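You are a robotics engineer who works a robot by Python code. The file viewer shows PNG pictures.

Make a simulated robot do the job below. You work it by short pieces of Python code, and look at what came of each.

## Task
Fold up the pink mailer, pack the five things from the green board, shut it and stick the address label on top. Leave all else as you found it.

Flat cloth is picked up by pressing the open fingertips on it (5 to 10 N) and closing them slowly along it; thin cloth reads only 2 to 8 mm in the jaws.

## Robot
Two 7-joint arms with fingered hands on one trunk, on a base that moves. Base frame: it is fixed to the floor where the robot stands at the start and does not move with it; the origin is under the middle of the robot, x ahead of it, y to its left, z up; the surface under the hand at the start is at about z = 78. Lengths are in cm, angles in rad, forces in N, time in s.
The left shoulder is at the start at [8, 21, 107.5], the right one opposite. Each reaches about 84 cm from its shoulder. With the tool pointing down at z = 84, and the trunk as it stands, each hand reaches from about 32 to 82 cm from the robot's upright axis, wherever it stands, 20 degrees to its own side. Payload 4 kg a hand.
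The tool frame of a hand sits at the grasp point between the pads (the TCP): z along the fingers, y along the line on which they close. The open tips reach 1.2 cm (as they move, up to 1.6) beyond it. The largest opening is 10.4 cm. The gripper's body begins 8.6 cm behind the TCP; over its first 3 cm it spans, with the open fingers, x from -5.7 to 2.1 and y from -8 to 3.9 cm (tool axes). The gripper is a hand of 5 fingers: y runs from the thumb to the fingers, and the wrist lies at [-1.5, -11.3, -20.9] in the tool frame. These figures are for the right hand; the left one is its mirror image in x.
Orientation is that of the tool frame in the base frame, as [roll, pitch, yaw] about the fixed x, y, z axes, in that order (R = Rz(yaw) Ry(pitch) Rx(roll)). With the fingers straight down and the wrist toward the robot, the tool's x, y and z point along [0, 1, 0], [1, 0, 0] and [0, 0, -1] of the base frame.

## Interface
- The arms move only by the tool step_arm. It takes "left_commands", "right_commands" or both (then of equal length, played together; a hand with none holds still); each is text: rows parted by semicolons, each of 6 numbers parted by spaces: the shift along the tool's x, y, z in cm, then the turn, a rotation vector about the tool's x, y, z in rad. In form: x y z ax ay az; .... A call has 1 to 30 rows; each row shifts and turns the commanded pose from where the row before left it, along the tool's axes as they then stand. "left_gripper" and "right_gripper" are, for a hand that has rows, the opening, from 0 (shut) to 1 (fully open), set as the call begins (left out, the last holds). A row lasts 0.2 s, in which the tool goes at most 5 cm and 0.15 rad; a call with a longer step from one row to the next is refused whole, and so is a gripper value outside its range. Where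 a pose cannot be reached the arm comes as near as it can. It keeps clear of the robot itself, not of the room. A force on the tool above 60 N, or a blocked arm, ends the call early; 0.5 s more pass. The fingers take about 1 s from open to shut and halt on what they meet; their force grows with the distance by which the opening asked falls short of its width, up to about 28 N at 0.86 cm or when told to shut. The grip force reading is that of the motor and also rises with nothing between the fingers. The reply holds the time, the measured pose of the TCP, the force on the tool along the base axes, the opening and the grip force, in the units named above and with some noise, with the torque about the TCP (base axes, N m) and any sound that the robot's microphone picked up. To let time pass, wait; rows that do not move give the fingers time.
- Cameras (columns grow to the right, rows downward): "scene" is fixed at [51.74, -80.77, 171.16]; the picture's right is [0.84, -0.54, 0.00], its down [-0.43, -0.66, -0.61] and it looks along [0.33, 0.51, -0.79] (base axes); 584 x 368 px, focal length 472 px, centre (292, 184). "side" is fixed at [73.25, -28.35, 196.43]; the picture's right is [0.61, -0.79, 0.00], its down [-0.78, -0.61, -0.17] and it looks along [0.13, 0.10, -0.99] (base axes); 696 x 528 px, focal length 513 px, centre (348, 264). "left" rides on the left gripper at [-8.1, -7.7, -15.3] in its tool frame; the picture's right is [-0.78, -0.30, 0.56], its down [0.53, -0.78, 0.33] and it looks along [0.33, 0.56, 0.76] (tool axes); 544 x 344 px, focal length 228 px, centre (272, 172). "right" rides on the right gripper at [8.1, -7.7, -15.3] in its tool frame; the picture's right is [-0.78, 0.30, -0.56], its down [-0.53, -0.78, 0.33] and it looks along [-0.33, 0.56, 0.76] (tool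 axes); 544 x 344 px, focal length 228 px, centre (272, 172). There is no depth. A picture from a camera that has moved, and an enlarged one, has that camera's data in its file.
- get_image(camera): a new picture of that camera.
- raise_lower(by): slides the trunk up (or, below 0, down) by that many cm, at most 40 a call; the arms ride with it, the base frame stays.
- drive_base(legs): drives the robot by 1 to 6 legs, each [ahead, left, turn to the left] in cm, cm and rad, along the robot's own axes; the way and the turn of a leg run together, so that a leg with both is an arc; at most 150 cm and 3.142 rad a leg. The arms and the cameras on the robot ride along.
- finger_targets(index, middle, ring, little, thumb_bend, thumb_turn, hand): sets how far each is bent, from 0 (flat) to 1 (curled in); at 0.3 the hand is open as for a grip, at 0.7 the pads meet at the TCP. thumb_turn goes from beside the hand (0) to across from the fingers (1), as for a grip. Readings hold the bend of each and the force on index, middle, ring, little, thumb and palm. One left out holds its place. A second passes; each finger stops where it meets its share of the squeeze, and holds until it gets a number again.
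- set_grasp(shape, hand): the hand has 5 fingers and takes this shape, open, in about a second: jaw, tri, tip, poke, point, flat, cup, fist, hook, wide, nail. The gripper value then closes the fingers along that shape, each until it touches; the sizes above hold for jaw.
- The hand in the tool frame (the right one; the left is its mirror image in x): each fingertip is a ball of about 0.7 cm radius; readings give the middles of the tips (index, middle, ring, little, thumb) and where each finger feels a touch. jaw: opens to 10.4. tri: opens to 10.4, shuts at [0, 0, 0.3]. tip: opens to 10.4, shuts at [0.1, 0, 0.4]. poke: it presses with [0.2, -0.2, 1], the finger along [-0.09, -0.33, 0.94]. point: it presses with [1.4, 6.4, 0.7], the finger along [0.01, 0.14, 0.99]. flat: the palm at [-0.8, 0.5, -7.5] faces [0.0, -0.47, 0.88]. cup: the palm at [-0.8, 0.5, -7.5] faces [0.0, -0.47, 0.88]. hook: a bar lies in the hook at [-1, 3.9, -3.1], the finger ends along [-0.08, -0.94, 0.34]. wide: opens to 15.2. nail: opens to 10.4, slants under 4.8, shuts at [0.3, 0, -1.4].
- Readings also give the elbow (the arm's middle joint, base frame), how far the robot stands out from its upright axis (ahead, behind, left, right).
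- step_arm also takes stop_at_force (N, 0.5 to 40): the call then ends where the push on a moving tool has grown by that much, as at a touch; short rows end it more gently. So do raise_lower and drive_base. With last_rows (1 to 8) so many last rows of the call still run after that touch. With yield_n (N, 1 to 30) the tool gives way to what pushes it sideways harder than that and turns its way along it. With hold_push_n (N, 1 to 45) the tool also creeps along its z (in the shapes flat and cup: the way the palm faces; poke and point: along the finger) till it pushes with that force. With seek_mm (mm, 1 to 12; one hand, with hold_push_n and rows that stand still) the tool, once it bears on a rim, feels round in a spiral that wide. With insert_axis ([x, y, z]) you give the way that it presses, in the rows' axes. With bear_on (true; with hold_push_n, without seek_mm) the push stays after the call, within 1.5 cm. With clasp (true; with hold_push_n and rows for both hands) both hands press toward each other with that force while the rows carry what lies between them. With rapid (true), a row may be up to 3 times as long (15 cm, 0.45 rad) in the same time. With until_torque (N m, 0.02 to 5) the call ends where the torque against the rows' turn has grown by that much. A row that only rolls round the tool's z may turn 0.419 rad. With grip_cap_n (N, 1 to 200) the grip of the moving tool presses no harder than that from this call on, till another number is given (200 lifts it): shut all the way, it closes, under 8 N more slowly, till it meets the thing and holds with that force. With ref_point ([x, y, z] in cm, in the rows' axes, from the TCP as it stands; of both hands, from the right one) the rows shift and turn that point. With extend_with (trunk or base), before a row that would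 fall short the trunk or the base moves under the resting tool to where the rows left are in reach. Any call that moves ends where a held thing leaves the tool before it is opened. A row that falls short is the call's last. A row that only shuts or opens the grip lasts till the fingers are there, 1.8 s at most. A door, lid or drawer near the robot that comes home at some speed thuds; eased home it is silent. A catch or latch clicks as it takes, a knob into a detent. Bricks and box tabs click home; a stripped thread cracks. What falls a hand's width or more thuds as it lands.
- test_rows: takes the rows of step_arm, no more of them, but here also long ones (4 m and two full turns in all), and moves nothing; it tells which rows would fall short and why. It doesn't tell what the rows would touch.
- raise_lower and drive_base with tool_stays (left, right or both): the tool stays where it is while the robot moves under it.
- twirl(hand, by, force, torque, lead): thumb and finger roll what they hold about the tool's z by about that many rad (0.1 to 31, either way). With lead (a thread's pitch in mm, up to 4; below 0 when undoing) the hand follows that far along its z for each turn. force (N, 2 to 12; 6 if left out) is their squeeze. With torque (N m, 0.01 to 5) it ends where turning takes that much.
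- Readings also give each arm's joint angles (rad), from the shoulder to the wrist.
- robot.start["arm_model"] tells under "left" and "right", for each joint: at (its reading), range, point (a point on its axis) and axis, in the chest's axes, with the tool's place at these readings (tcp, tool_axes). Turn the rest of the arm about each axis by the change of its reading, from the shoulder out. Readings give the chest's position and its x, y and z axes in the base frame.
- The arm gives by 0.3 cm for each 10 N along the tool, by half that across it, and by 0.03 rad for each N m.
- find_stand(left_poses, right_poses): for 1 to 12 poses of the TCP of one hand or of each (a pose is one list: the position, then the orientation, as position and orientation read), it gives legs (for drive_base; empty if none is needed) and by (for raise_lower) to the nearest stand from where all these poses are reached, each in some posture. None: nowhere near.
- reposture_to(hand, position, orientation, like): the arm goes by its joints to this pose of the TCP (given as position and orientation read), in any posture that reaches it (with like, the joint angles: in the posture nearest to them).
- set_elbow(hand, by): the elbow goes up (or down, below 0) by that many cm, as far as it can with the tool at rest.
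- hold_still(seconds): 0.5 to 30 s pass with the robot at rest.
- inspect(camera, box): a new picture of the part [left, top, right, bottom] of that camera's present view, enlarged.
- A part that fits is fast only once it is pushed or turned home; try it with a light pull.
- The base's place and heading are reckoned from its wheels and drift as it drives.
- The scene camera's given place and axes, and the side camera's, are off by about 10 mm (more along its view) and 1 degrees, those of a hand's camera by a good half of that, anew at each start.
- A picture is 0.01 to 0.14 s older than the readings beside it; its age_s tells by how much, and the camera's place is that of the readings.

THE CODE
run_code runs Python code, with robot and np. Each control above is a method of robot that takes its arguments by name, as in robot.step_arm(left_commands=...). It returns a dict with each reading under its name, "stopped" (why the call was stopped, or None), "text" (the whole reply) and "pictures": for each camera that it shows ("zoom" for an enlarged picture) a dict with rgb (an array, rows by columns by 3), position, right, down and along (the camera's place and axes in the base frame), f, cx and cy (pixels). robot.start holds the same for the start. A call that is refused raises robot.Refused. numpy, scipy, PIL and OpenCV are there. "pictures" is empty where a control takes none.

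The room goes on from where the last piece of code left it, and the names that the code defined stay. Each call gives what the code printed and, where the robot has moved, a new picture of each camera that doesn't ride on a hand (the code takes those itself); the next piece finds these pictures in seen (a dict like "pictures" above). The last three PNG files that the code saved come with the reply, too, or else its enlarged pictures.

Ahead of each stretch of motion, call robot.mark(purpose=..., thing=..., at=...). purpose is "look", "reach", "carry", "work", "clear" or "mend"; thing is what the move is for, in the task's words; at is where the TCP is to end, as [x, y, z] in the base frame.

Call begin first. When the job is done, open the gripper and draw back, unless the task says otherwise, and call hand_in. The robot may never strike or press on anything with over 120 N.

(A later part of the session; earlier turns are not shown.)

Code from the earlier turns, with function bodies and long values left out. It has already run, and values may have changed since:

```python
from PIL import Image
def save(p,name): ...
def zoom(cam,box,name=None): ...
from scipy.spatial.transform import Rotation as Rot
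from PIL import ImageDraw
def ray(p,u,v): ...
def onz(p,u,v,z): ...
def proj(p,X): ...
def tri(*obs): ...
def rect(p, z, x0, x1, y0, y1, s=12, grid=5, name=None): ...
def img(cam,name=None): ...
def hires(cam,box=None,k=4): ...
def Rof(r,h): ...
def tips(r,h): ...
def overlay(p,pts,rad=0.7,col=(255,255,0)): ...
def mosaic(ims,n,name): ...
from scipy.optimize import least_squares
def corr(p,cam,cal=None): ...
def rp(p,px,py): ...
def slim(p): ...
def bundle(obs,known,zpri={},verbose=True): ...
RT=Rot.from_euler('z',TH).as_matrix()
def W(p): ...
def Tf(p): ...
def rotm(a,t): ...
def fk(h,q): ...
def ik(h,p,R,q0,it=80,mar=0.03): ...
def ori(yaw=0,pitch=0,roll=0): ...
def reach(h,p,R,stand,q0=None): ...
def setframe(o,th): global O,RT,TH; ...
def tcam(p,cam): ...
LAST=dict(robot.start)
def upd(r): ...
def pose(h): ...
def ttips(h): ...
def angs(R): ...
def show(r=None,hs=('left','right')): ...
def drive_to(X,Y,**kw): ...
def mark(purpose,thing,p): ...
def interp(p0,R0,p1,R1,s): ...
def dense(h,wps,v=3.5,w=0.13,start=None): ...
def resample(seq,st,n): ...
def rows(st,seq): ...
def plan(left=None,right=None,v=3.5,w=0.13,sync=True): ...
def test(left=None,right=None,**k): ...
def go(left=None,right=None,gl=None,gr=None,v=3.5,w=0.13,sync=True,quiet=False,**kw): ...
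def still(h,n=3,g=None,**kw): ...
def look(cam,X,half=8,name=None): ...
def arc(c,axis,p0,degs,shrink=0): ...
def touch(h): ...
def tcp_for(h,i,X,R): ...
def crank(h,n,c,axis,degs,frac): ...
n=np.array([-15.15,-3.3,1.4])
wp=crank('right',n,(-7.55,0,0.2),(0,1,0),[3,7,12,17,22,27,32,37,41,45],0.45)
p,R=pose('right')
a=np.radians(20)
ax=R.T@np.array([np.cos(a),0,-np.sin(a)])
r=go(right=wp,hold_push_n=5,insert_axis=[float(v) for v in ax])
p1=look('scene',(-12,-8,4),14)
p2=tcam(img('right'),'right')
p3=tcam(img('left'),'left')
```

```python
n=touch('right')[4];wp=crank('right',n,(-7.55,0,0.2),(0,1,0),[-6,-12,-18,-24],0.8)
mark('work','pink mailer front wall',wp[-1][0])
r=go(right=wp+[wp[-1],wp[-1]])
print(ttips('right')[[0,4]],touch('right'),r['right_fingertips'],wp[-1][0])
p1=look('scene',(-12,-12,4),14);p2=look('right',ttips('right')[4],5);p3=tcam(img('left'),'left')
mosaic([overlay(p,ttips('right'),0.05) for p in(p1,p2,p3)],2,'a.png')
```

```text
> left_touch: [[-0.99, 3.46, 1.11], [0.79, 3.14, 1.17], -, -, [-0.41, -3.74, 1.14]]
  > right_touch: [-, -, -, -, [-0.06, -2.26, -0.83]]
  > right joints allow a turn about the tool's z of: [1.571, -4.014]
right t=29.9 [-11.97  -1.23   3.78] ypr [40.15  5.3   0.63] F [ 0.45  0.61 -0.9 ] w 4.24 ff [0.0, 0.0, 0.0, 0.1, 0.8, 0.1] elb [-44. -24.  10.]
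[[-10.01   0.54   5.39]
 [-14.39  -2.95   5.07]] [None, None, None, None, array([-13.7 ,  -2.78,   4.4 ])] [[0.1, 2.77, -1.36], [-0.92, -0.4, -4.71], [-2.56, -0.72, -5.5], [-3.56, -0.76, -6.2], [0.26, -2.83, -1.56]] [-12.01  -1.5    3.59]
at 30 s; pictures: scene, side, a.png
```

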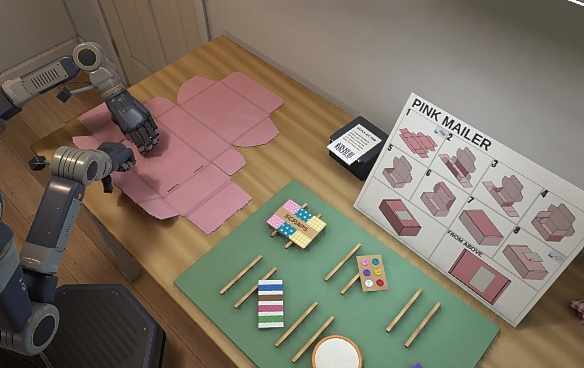

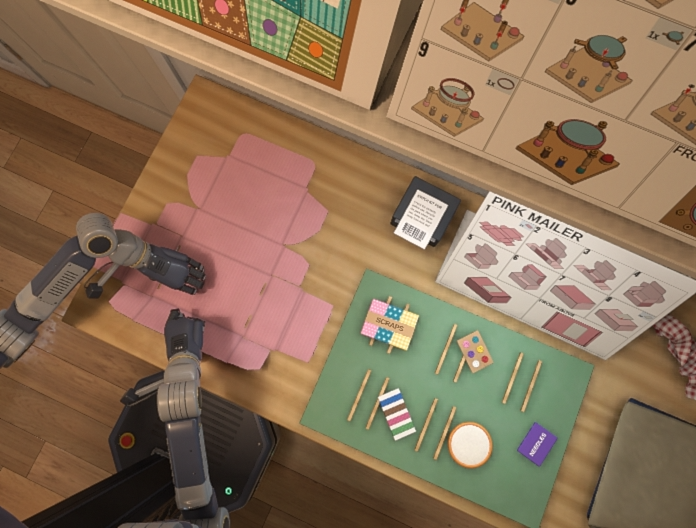

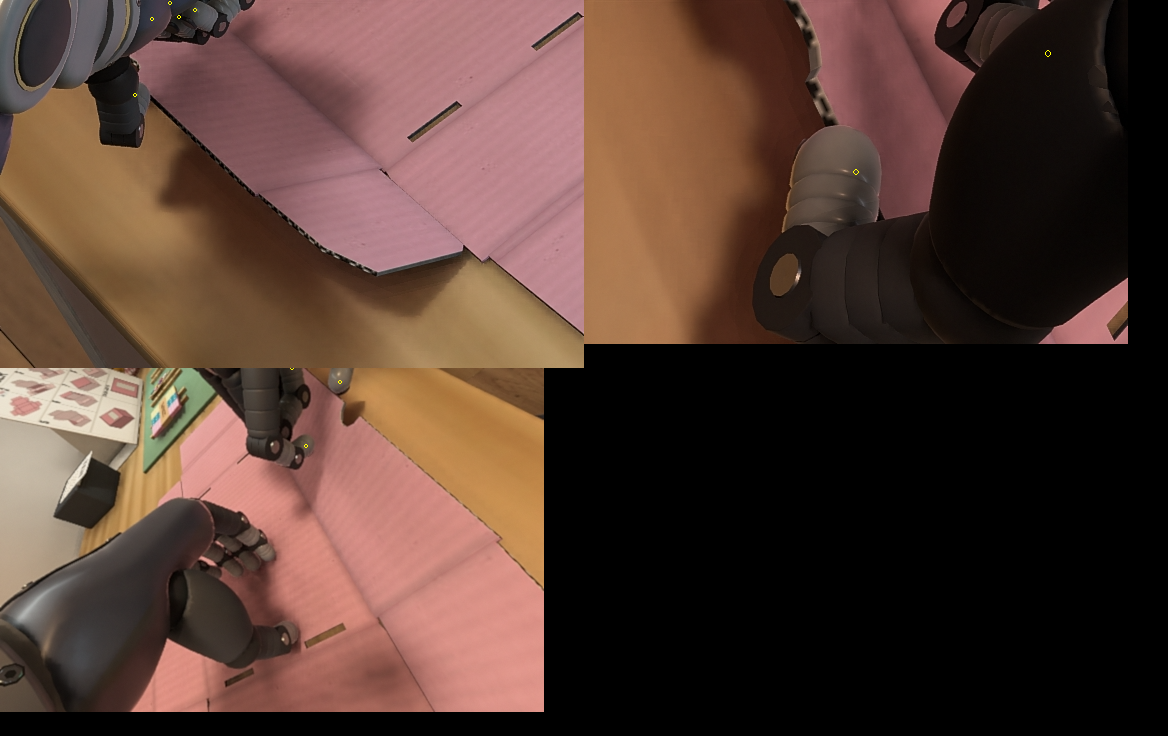

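```python
R2=ori(0,20);Rm=ori(30,10)
pl,Rl=pose('left')
wr=[(tcp_for('right',4,(-15.0,-3.0,4.1),ori(40,6)),ori(40,6),0.6),(tcp_for('right',4,(-15.9,-3.8,3.6),Rm),Rm,1),(tcp_for('right',4,(-15.6,-6.5,2.3),R2),R2,1.2),(tcp_for('right',4,(-14.2,-6.5,2.2),R2),R2,0.8)]
wl=[(pl,Rl),(pl,Rl),(pl+[0,0,0.8],ori(-90)),(pl+[0.6,0,1.3],None),((1.4,6.0,2.3),None,1),((1.5,6.0,1.6),None,0.4)]
mark('reach','pink mailer front wall',wr[-1][0])
r=go(wl,wr)
r=still('left',3,hold_push_n=16,bear_on=True)
print(ttips('right')[[0,4]],touch('right'))
p1=look('scene',(-12,-12,4),14);p2=look('right',ttips('right')[4],5);p3=tcam(img('left'),'left')
mosaic([overlay(p,ttips('right'),0.05) for p in(p1,p2,p3)],2,'a.png')
```

```text
> left_touch: [[-1.0, 3.47, 1.18], [0.89, 3.2, 1.21], -, -, [-0.49, -3.83, 1.25]]
  > left joints allow a turn about the tool's z of: [2.094, -2.793]
  > right joints allow a turn about the tool's z of: [1.047, -2.269]
left t=33.3 [1.33 5.99 1.51] ypr [-89.79   0.15  -0.17] F [-5.13  0.88 16.8 ] w 5.2 ff [3.4, 5.4, 0.1, 0.0, 8.1, 0.0] elb [-24.  29.  15.]
right t=33.3 [-10.96  -6.95   1.69] ypr [ 0.18 19.74 -0.06] F [-0.14 -0.17 -0.3 ] w 4.28 ff [0.0, 0.0, 0.0, 0.0, 0.1, 0.1] elb [-53. -25.  13.]
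  > left_touch: [[-0.97, 3.47, 1.22], [0.9, 3.24, 1.18], -, -, [-0.47, -3.83, 1.27]]
  > left joints allow a turn about the tool's z of: [2.094, -2.793]
left t=34.1 [1.35 5.99 1.51] ypr [-89.74   0.09  -0.17] F [-5.08  0.66 15.6 ] w 5.23 ff [2.3, 5.3, 0.1, 0.0, 7.7, 0.0] elb [-24.  29.  15.]
[[ -8.8   -6.84   3.92]
 [-14.17  -6.81   2.08]] None
at 34 s; pictures: scene, side, a.png
```

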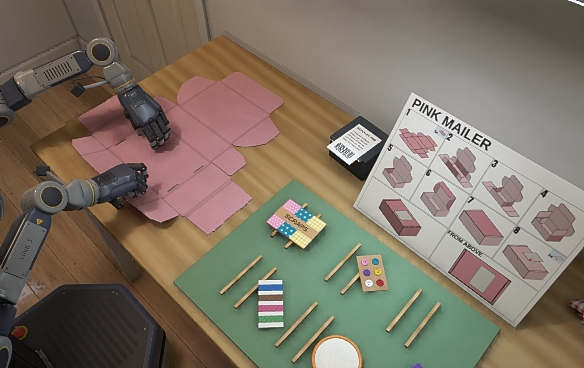

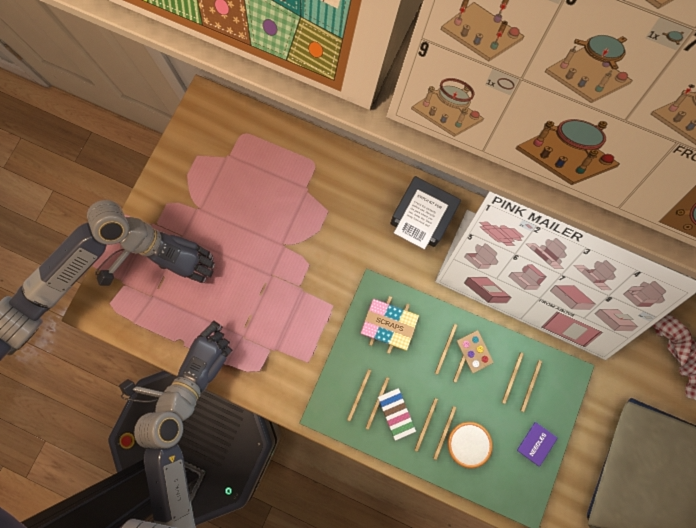

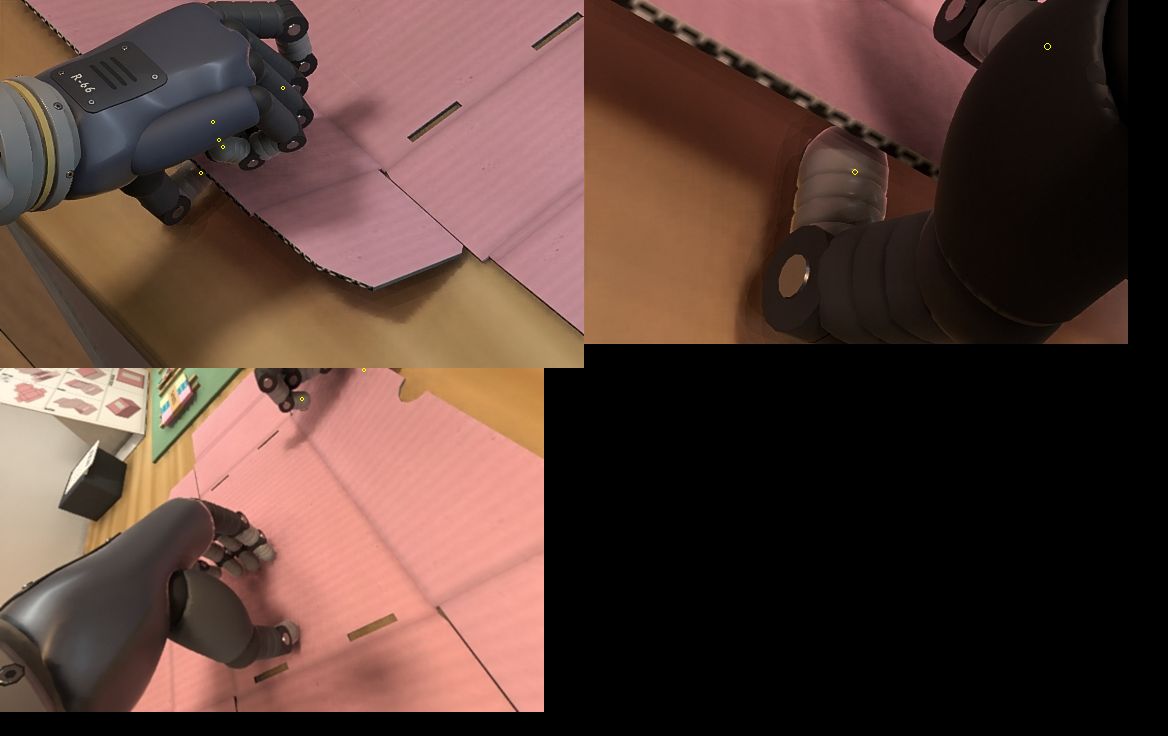

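```python
def cmdpose(h):
    p,R=pose(h);F=R.T@(np.array(LAST[h+'_ft_force'])@RT)
    if np.linalg.norm(F)>3: p=p-R@(F*[0.015,0.015,0.03])
    return p,R
def plan(left=None,right=None,v=3.5,w=0.13,sync=True):
    S={h:dense(h,x,v,w,cmdpose(h)) for h,x in(('left',left),('right',right)) if x is not None};n=max(len(s) for s in S.values())
    for h in S:
        if len(S[h])<n: S[h]=resample(S[h],cmdpose(h),n) if sync else S[h]+[S[h][-1]]*(n-len(S[h]))
    return {h:rows(cmdpose(h),S[h]) for h in S},n
def show(r=None,hs=('left','right')):
    if r is not None:
        if r.get('stopped'): print('STOPPED:',r['stopped'])
        keys=('time','left_','right_','trunk','robot x','stands','chest','left joints','right joints')
        for l in r['text'].split('\n'):
            if not l.startswith(keys): print('  >',l)
    for h in hs:
        p,R=pose(h);t=touch(h)
        print(h,'t=%.1f'%LAST['time'],p,'ypr',angs(R).round(1),'F',(np.array(LAST[h+'_ft_force'])@RT).round(1),'w',LAST[h+'_width'],'ff',LAST[h+'_finger forces'],'elb',np.round(Tf(LAST[h+'_elbow'])),'touch',None if t is None else [(i,x) for i,x in enumerate(t) if x is not None])
def fw(a,r,Y=-6.8): return np.array([-7.55-r*np.cos(np.radians(a)),Y,0.2+r*np.sin(np.radians(a))])
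wr=[(tcp_for('right',4,fw(a,6.5),ori(0,pt)),ori(0,pt)) for a,pt in zip([22,34,46,58,70,82,94,104,112,117],np.linspace(20,8,10))]
mark('work','pink mailer front wall',wr[-1][0])
r=go(right=wr);show(None,['left'])
p1=look('scene',(-8,-12,4),14);p3=tcam(img('left'),'left')
wr=[(tcp_for('right',4,fw(a,6.5),ori(0,8)),ori(0,8)) for a in [107,96,86,78,72]]
r=go(right=wr)
p2=look('scene',(-8,-12,4),14);p4=tcam(img('left'),'left')
mosaic([overlay(p,ttips('right'),0.05) for p in(p1,p2,p3,p4)],2,'a.png')
```

```text
right t=36.6 [-1.45 -6.84  5.14] ypr [0.3 8.1 0.1] F [-3.1  0.7  0.3] w 4.26 ff [0.0, 0.0, 0.0, 0.1, 2.7, 0.1] elb [-38. -22.  10.] touch [(4, array([-3.8 , -6.98,  5.62]))]
left t=36.6 [1.51 5.98 1.47] ypr [-89.5   0.7   0.5] F [ 1.2 -0.9 14.8] w 5.19 ff [0.0, 10.0, 0.0, 0.1, 4.6, 0.0] elb [-24.  29.  15.] touch [(1, array([2.36, 2.66, 0.29])), (4, array([1.18, 9.7 , 0.37]))]
right t=38.0 [-6.61 -6.92  5.01] ypr [-0.2  8.2  0.2] F [-0.6 -0.8 -1. ] w 4.19 ff [0.1, 0.0, 0.0, 0.0, 0.5, 0.1] elb [-43. -23.  10.] touch [(4, array([-9.  , -6.72,  6.3 ]))]
at 38 s; pictures: scene, side, a.png
```

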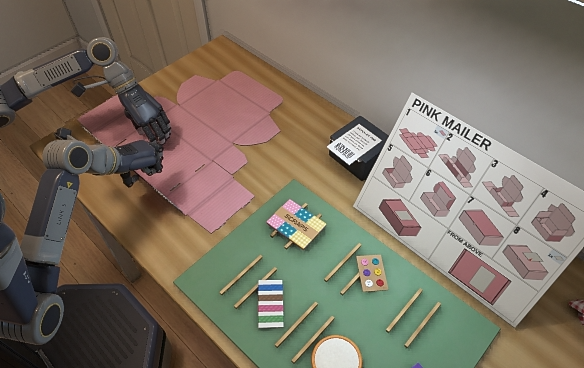

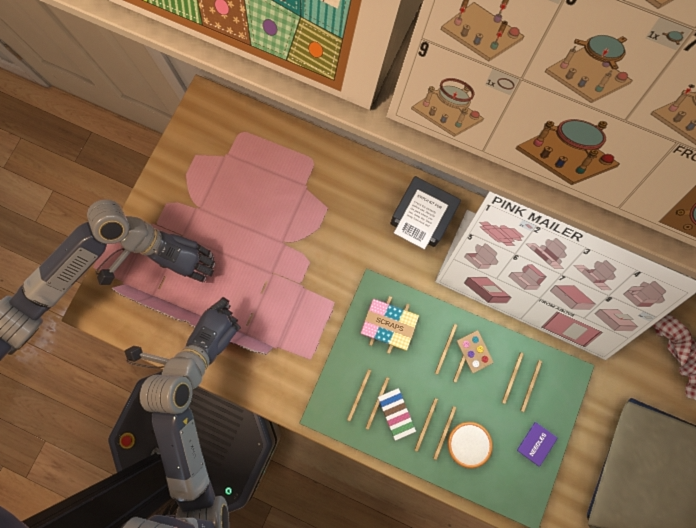

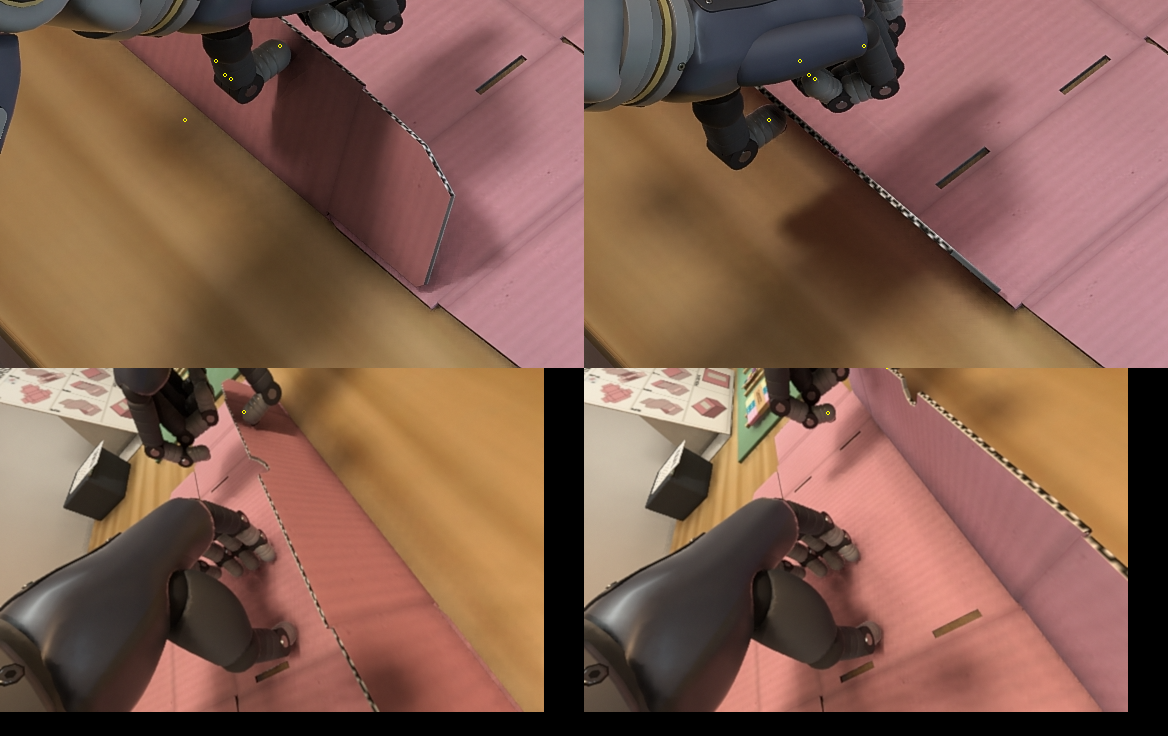

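```python
BX=dict(x=0.5,y=0.0,yaw=2.0,aF=75,aB=0,eFL=0,eFR=0,eBL=0,eBR=0,sL=0,sR=0,tL=0,tR=0,uL=0,uR=0,lid=0,wL=0,wR=0,flap=0,z=0,pit=0,rol=0)
HZ=0.15
def hinge(T,pt,ax,deg):
    Q=rotm(np.array(ax,float),np.radians(deg));pt=np.array([pt[0],pt[1],HZ]);M=np.eye(4);M[:3,:3]=Q;M[:3,3]=pt-Q@pt;return T@M
def frames(b):
    T=np.eye(4);T[:3,:3]=Rot.from_euler('xyz',[b['rol'],b['pit'],b['yaw']],degrees=True).as_matrix();T[:3,3]=[b['x'],b['y'],b['z']]
    F={'base':T};F['front']=hinge(T,(-7.7,0),(0,1,0),b['aF']);F['back']=hinge(T,(7.7,0),(0,-1,0),b['aB'])
    F['lid']=hinge(F['back'],(15.45,0),(0,-1,0),b['lid']);F['flap']=hinge(F['lid'],(30.3,0),(0,-1,0),b['flap'])
    for S,s in(('L',1),('R',-1)):
        F['eF'+S]=hinge(F['front'],(0,s*11.55),(s,0,0),b['eF'+S]);F['eB'+S]=hinge(F['back'],(0,s*11.55),(s,0,0),b['eB'+S])
        F['s'+S]=hinge(T,(0,s*11.9),(s,0,0),b['s'+S]);F['t'+S]=hinge(F['s'+S],(0,s*19.65),(s,0,0),b['t'+S]);F['u'+S]=hinge(F['t'+S],(0,s*20.3),(s,0,0),b['u'+S])
        F['w'+S]=hinge(F['lid'],(0,s*10.75),(s,0,0),b['w'+S])
    return F
POLY={'base':[(-7.7,-11.9),(-7.7,11.9),(7.7,11.9),(7.7,-11.9)],'front':[(-7.7,-11.55),(-15.35,-11.55),(-15.35,-1.1),(-14.3,0),(-15.35,1.1),(-15.35,11.55),(-7.7,11.55)],
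'back':[(7.7,-11.55),(15.45,-11.55),(15.45,11.55),(7.7,11.55)],'lid':[(15.45,-10.75),(30.4,-10.75),(30.4,10.75),(15.45,10.75)],
'flap':[(30.3,-10.25),(35.5,-10.25),(36.9,-9.7),(37.5,-8.3),(37.5,8.3),(36.9,9.7),(35.5,10.25),(30.3,10.25)]}
for S,s in(('L',1),('R',-1)):
    e=[(8,11.55),(8,18.4),(8.4,18.8),(13.55,18.8),(14.85,16.3),(15.2,11.55)]
    POLY['eB'+S]=[(x,s*y) for x,y in e];POLY['eF'+S]=[(-x,s*y) for x,y in e]
    POLY['s'+S]=[(-7.82,s*11.9),(-7.82,s*19.65),(7.82,s*19.65),(7.82,s*11.9)];POLY['t'+S]=[(-7.4,s*19.65),(-7.4,s*20.3),(7.4,s*20.3),(7.4,s*19.65)]
    POLY['u'+S]=[(-7.4,s*20.3),(-7.08,s*27.74),(7.08,s*27.74),(7.4,s*20.3)]
    POLY['w'+S]=[(x,s*y) for x,y in[(15.7,10.75),(15.95,12),(16.5,13.1),(17.3,14.1),(19.3,15.8),(22,17.52),(27.3,17.52),(29.7,10.75)]]
def bp(panel,x,y,z=HZ,b=None):
    return (frames(BX if b is None else b)[panel]@np.array([x,y,z,1]))[:3]
def draw(p,b=None,k=1,pts=None):
    b=BX if b is None else b;F=frames(b);I=Image.fromarray(np.asarray(p['rgb']).astype('uint8'))
    if k!=1: I=I.resize((int(I.size[0]*k),int(I.size[1]*k)),Image.BICUBIC)
    d=ImageDraw.Draw(I,'RGBA')
    def seg(A,B,col):
        X=A+np.linspace(0,1,6)[:,None]*(B-A);ok=(X-p['position'])@p['along']>2;uv=proj(p,X)*k
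        for i in range(5):
            if ok[i] and ok[i+1]: d.line([tuple(uv[i]),tuple(uv[i+1])],fill=col)
    for n,pl in POLY.items():
        X=np.array([(F[n]@np.array([x,y,HZ,1]))[:3] for x,y in pl])
        for i in range(len(X)): seg(X[i],X[(i+1)%len(X)],(0,255,255,170))
    for sx in(1,-1):
        for sy in(1,-1): seg(bp('base',sx*2.5,sy*11.2,0.25,b),bp('base',sx*5.6,sy*11.2,0.25,b),(255,255,0,220))
    for X in ([] if pts is None else pts):
        if (X-p['position'])@p['along']>2: u,v=proj(p,X)*k;d.ellipse([u-2,v-2,u+2,v+2],outline=(0,255,0))
    return I
def fit(ob,free,prior=30,apply=True):
    """ob: (picture,(u,v),panel,x,y[,z])"""
    x0=np.array([BX[k] for k in free],float)
    def f(x):
        b=dict(BX);b.update(zip(free,x));F=frames(b);res=[]
        for o in ob:
            p=o[0];X=(F[o[2]]@np.array([o[3],o[4],o[5] if len(o)>5 else HZ,1]))[:3];z=(X-p['position'])@p['along'];res+=list((proj(p,X)-o[1])*z/p['f']/0.1)
        return np.r_[res,(x-x0)/prior]
    s=least_squares(f,x0,loss='soft_l1');print({k:round(float(v),2) for k,v in zip(free,s.x)},'res(mm)',np.linalg.norm(s.fun[:2*len(ob)].reshape(-1,2),axis=1).round(1))
    if apply: BX.update(zip(free,[float(v) for v in s.x]))
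def views(X=(3,0,4),hs=26,hc=30,name='a.png',hand=True):
    V={'side':look('side',X,hs),'scene':look('scene',X,hc)}
    if hand: V.update({h:tcam(img(h),h) for h in('left','right')})
    return V
def sheet(V,name='a.png',model=True):
    ims=[draw(p,k=696/p['rgb'].shape[1]) if model else Image.fromarray(p['rgb']).resize((696,int(p['rgb'].shape[0]*696/p['rgb'].shape[1]))) for p in V.values()];mosaic(ims,2,name)
V=views((6,-2,2),34,34);sheet(V)
```

```text
at 38 s; pictures: a.png
```

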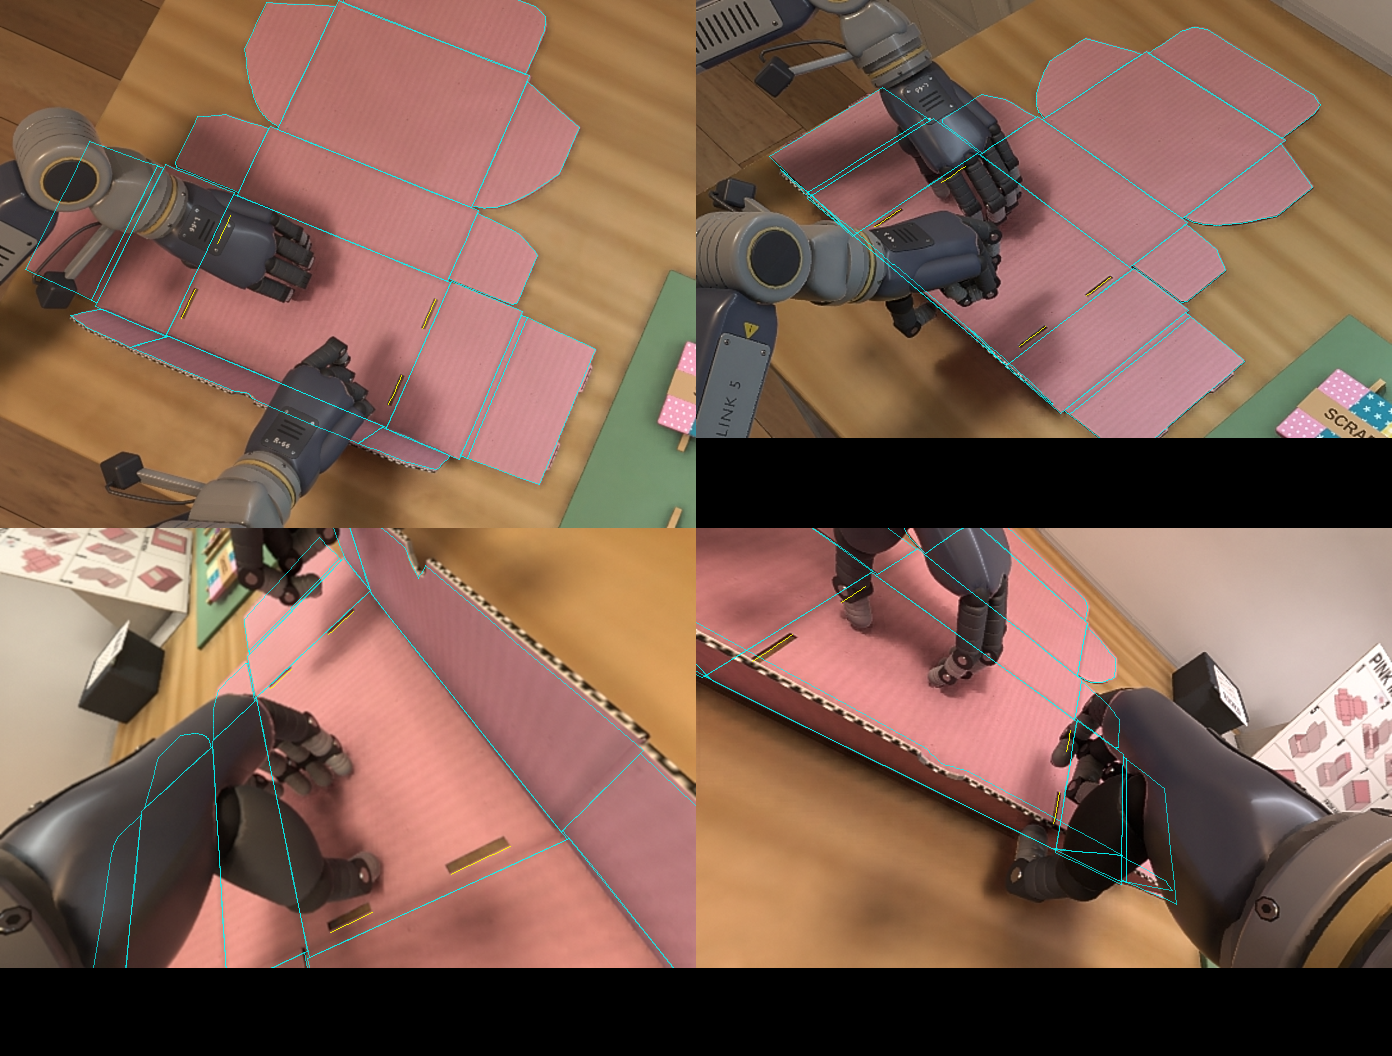

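```python
def B(p):  # blank frame -> table frame
    return (frames(BX)['base']@np.r_[p,1])[:3]
def fw(a,r,Y=-6.8): return B([-7.7-r*np.cos(np.radians(a)),Y,0.2+r*np.sin(np.radians(a))])
wr=[(tcp_for('right',4,fw(a,6.4),ori(0,8)),ori(0,8)) for a in [82,96,110,122,132,139,143]]
mark('work','pink mailer front wall',wr[-1][0])
r=go(right=wr)
for i in range(3):
    r=upd(robot.hold_still(seconds=0.7));show(r,['right'])
V=views((0,-2,2),26,26);BX['aF']=150;sheet(V)
```

```text
right t=39.8 [ 0.94 -7.11  3.51] ypr [-0.1  7.7 -0.1] F [-10.5  -0.7  13.9] w 4.2 ff [0.0, 0.0, 0.0, 0.0, 17.0, 0.0] elb [-37. -21.  10.] touch [(4, array([-1.42, -7.19,  3.92]))]
right t=40.5 [ 1.1  -7.    3.58] ypr [-0.1  7.7 -0.1] F [-8.5 -0.5 14.4] w 4.2 ff [0.1, 0.0, 0.0, 0.0, 16.5, 0.0] elb [-37. -21.  10.] touch [(4, array([-1.2 , -7.16,  4.01]))]
right t=41.2 [ 1.14 -6.98  3.59] ypr [-0.1  7.7 -0.1] F [-8.6 -0.7 14.5] w 4.2 ff [0.1, 0.1, 0.0, 0.1, 16.0, 0.0] elb [-36. -21.   9.] touch [(4, array([-1.27, -7.14,  3.97]))]
right t=41.9 [ 1.14 -6.97  3.59] ypr [-0.1  7.7 -0.1] F [-7.9  0.1 14.8] w 4.2 ff [0.1, 0.0, 0.1, 0.0, 16.2, 0.0] elb [-36. -21.   9.] touch [(4, array([-1.23, -7.16,  3.92]))]
at 42 s; pictures: scene, side, a.png
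```

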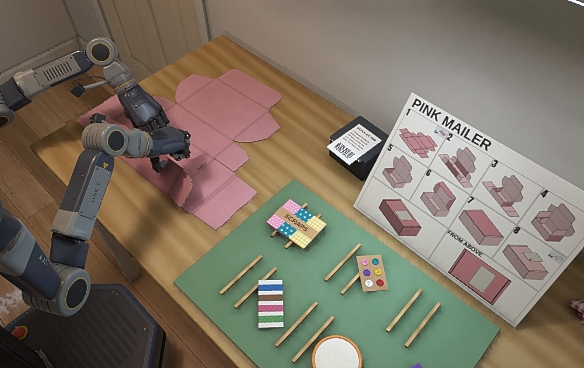

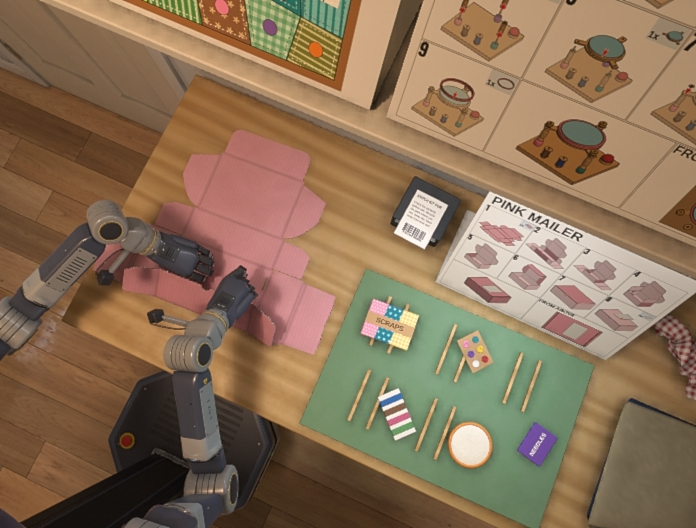

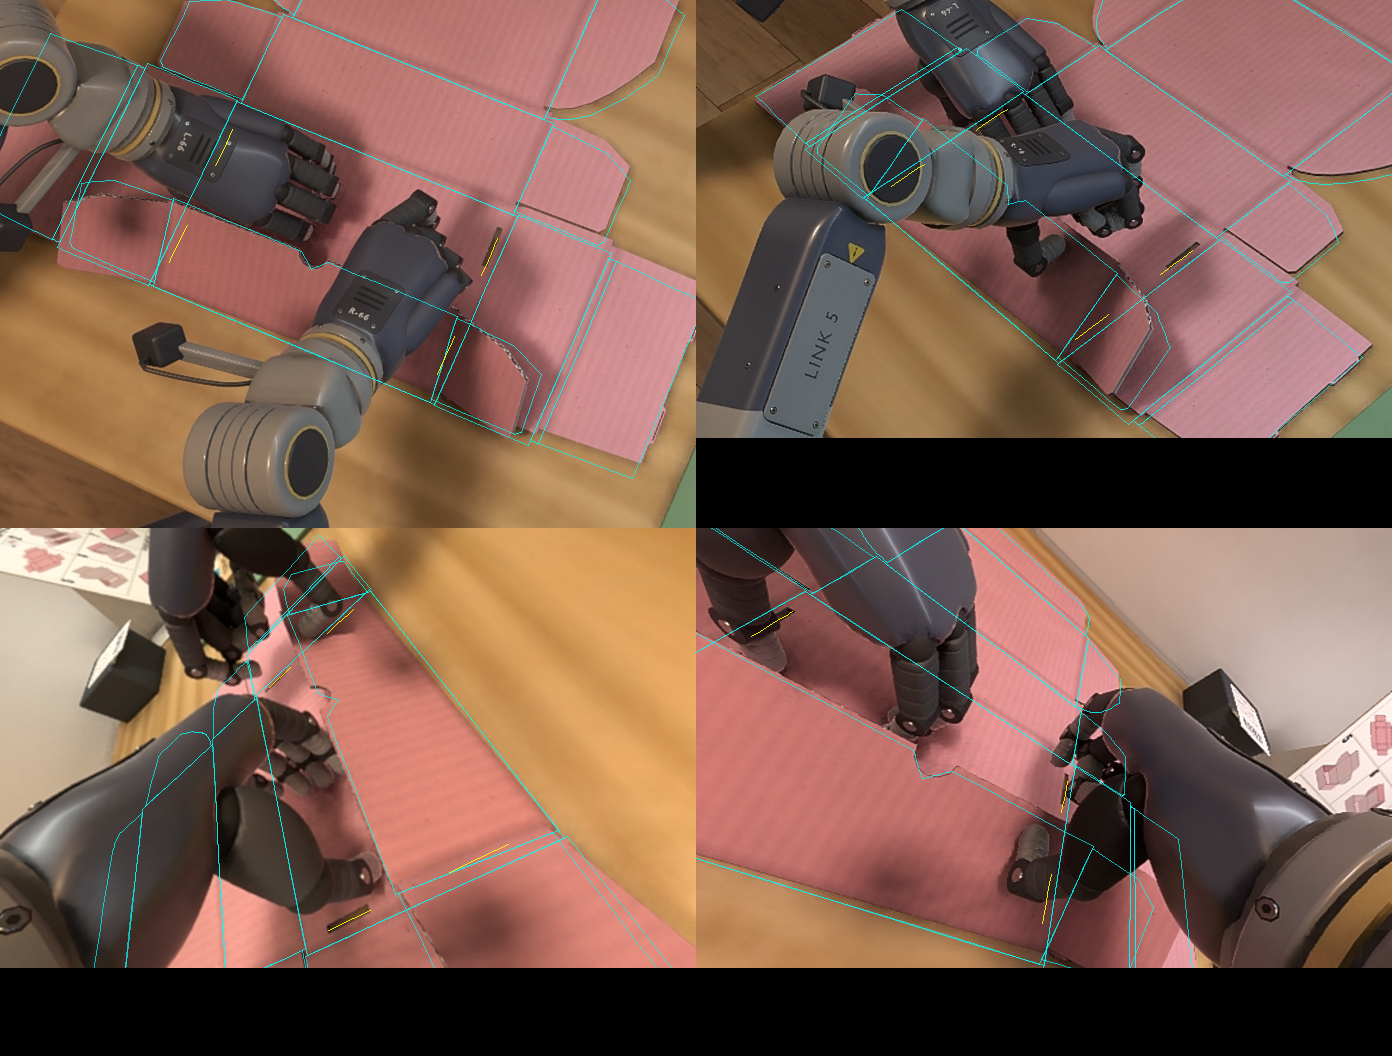

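```python
BX.update(x=0.75,yaw=3.3)
wr=[(tcp_for('right',4,fw(a,6.4),ori(0,8)),ori(0,8)) for a in [130,118,104,92,82,74]]
mark('work','pink mailer front wall',wr[-1][0])
r=go(right=wr)
BX['aF']=82;V=views((0,-2,2),30,30);sheet(V)
```

```text
right t=43.6 [-5.08 -7.41  5.06] ypr [-0.2  8.3  0.1] F [ 0.7 -1.1  0.7] w 4.22 ff [0.1, 0.0, 0.1, 0.0, 0.2, 0.1] elb [-42. -22.  10.] touch None
at 44 s; pictures: scene, side, a.png
```

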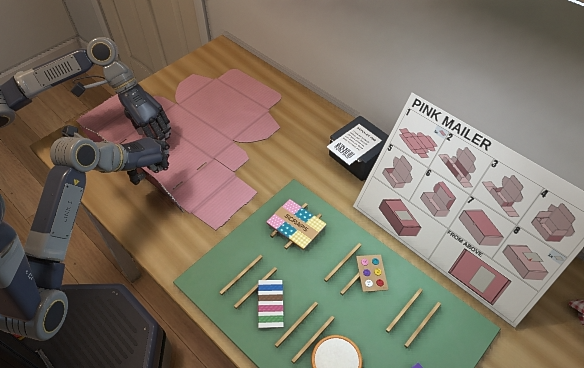

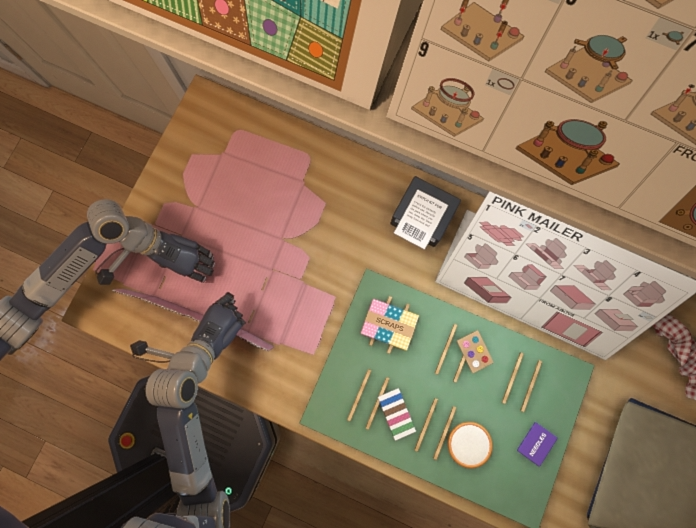

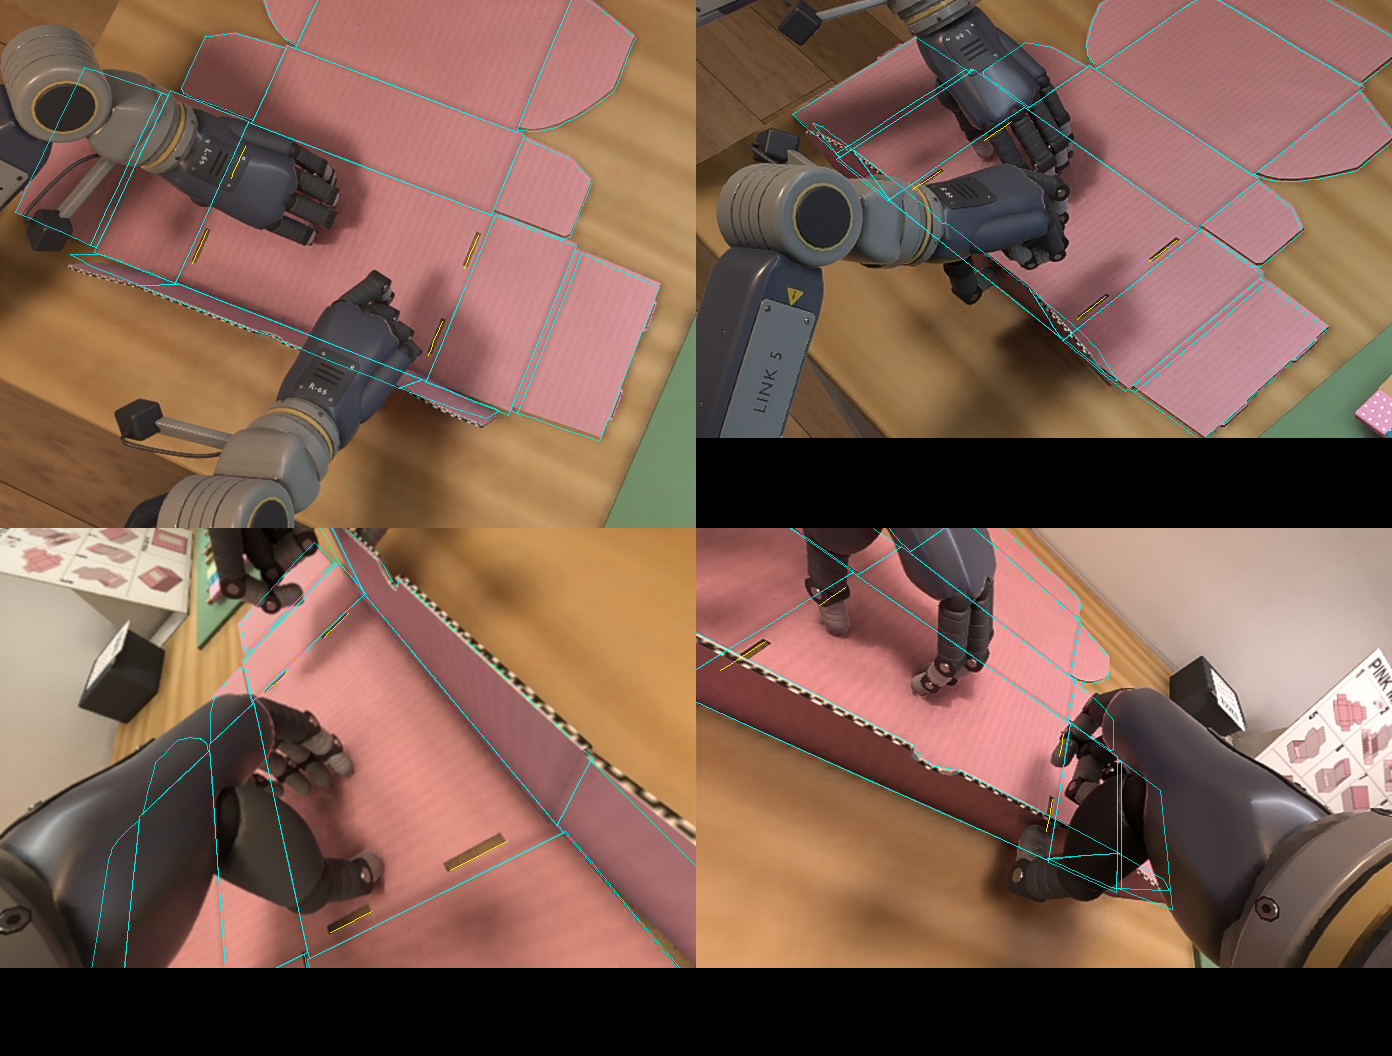

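```python
BX.update(x=0.85,yaw=3.5,aF=81,eFL=-8,eFR=-8)
pr,Rr=pose('right');pl,Rl=cmdpose('left');pl=pl+[0,0,0.1]
Q=rotm([0,0,1],np.radians(-3.5))
wr=[(pr+[-0.5,0,2.5],None),(pr+[-0.5,-1,5.5],None),(pr+[2,-3,7],ori(8,8)),((6,-12,11),ori(25,7)),((13,-13,8),ori(40,6))]
wl=[(pl,Rl),(pl,Rl),(pl,Rl),(pl+[-6.6,2.5,0],Q@Rl,0.9)]
mark('carry','pink mailer',wl[-1][0])
r=go(wl,wr,sync=False)
BX.update(x=-5.4,y=2.5,yaw=0);V=views((0,0,2),34,34);sheet(V)
```

```text
left t=46.3 [-4.84  8.62  1.5 ] ypr [-93.2   0.    0.2] F [ 4.3 -0.6 14.5] w 5.21 ff [4.1, 4.8, 0.0, 0.1, 5.2, 0.1] elb [-30.  30.  12.] touch [(0, array([-6.06,  5.28,  0.32])), (1, array([-4.22,  5.43,  0.36])), (4, array([-5.12, 12.51,  0.36]))]
right t=46.3 [ 12.63 -13.12   8.06] ypr [40.1  6.   0.3] F [-0.4  0.1  0.4] w 4.26 ff [0.1, 0.0, 0.1, 0.0, 0.0, 0.0] elb [-24. -24.  14.] touch None
at 46 s; pictures: scene, side, a.png
```

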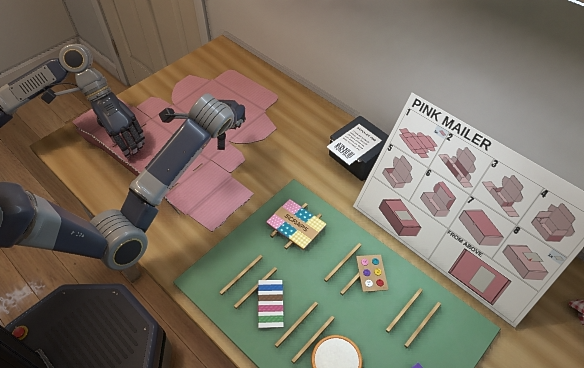

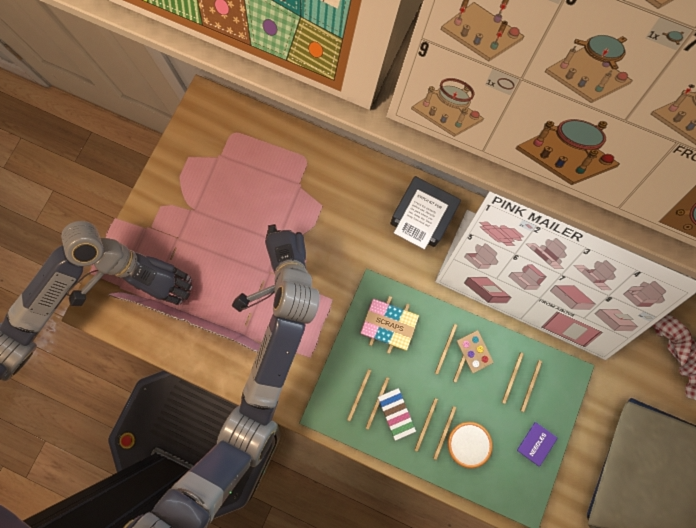

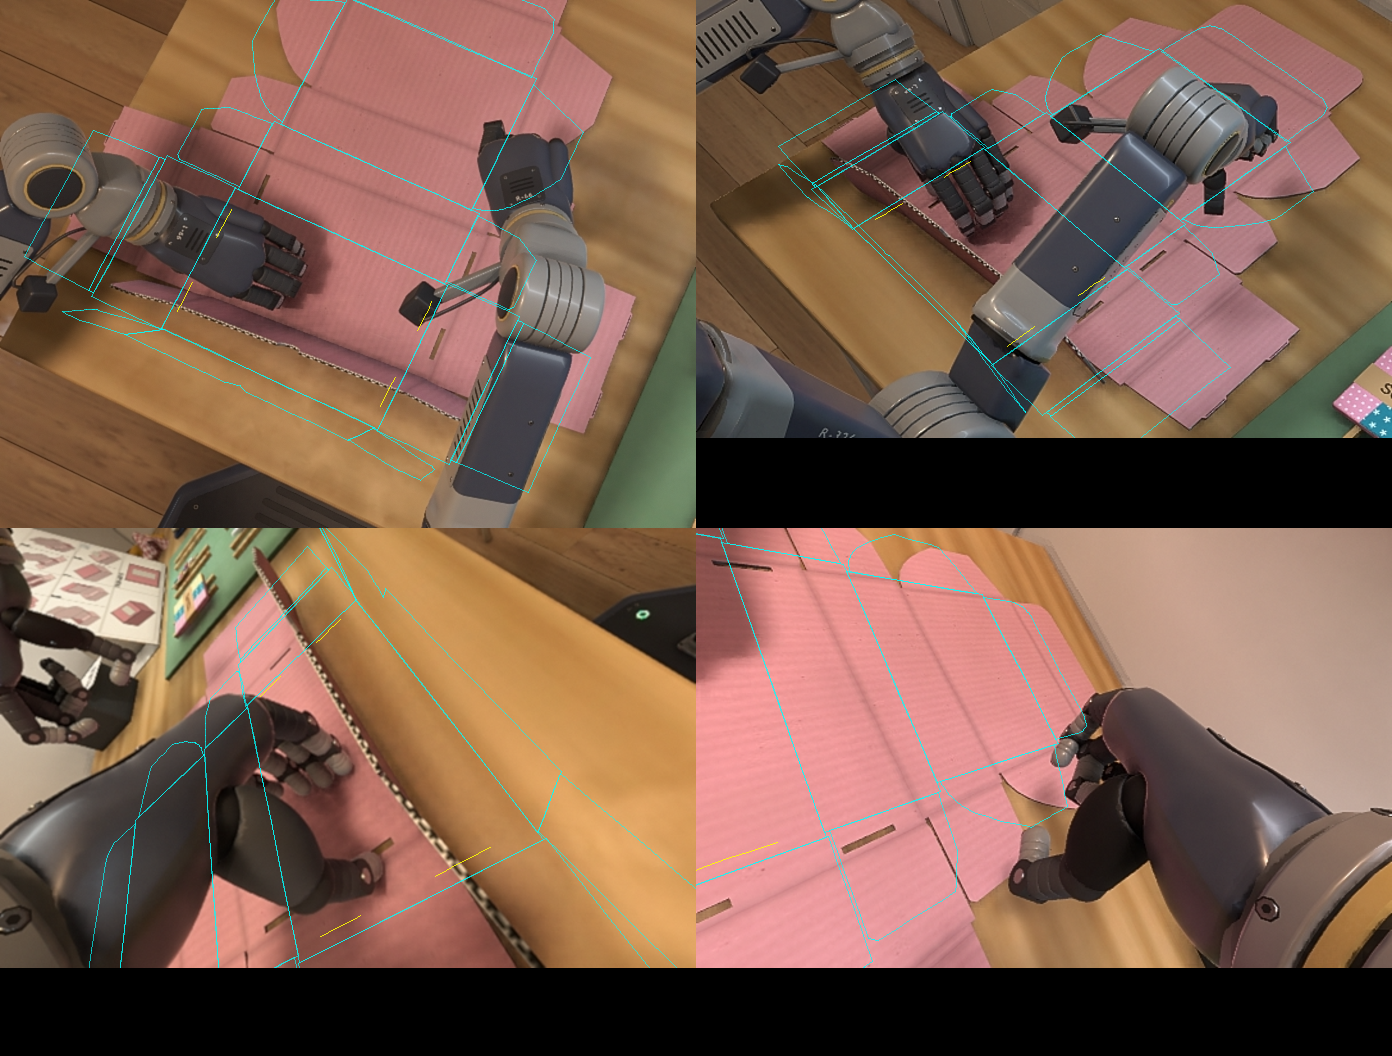

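```python
def pk(V,x,y):
    ps=list(V.values());h=max(int(p['rgb'].shape[0]*696/p['rgb'].shape[1]) for p in ps)
    i=int(x//696)+2*int(y//h);p=ps[i];k=p['rgb'].shape[1]/696
    return p,np.array([(x%696)*k,(y%h)*k])
def fitV(V,L,free,**k): fit([(*pk(V,l[0],l[1]),*l[2:]) for l in L],free,**k)
BX.update(x=0.3,y=0.5,yaw=4)
fitV(V,[(262,189,'base',4.05,11.2,.25),(436.5,344,'base',-4.05,-11.2,.25),(612,77,'wR',27.3,-17.52,.25),(634,297,'uR',7.08,-27.74,.25),(585,433,'uR',-7.08,-27.74,.25),(1299,329,'uR',7.08,-27.74,.25),(1201,428,'uR',-7.08,-27.74,.25),(1343,116,'wR',27.3,-17.52,.25),(1130,17,'wL',27.3,17.52,.25),(868,839,'base',4.05,-11.2,.25),(742,566,'base',4.05,11.2,.25)],['x','y','yaw'])
V=views((10,-5,2),30,30);sheet(V)
```

```text
{'x': -0.11, 'y': 0.45, 'yaw': 4.05} res(mm) [ 2.   0.6  1.4  1.1  1.5  0.4 10.1 46.7  2.   5.   2.9]
at 46 s; pictures: a.png
```

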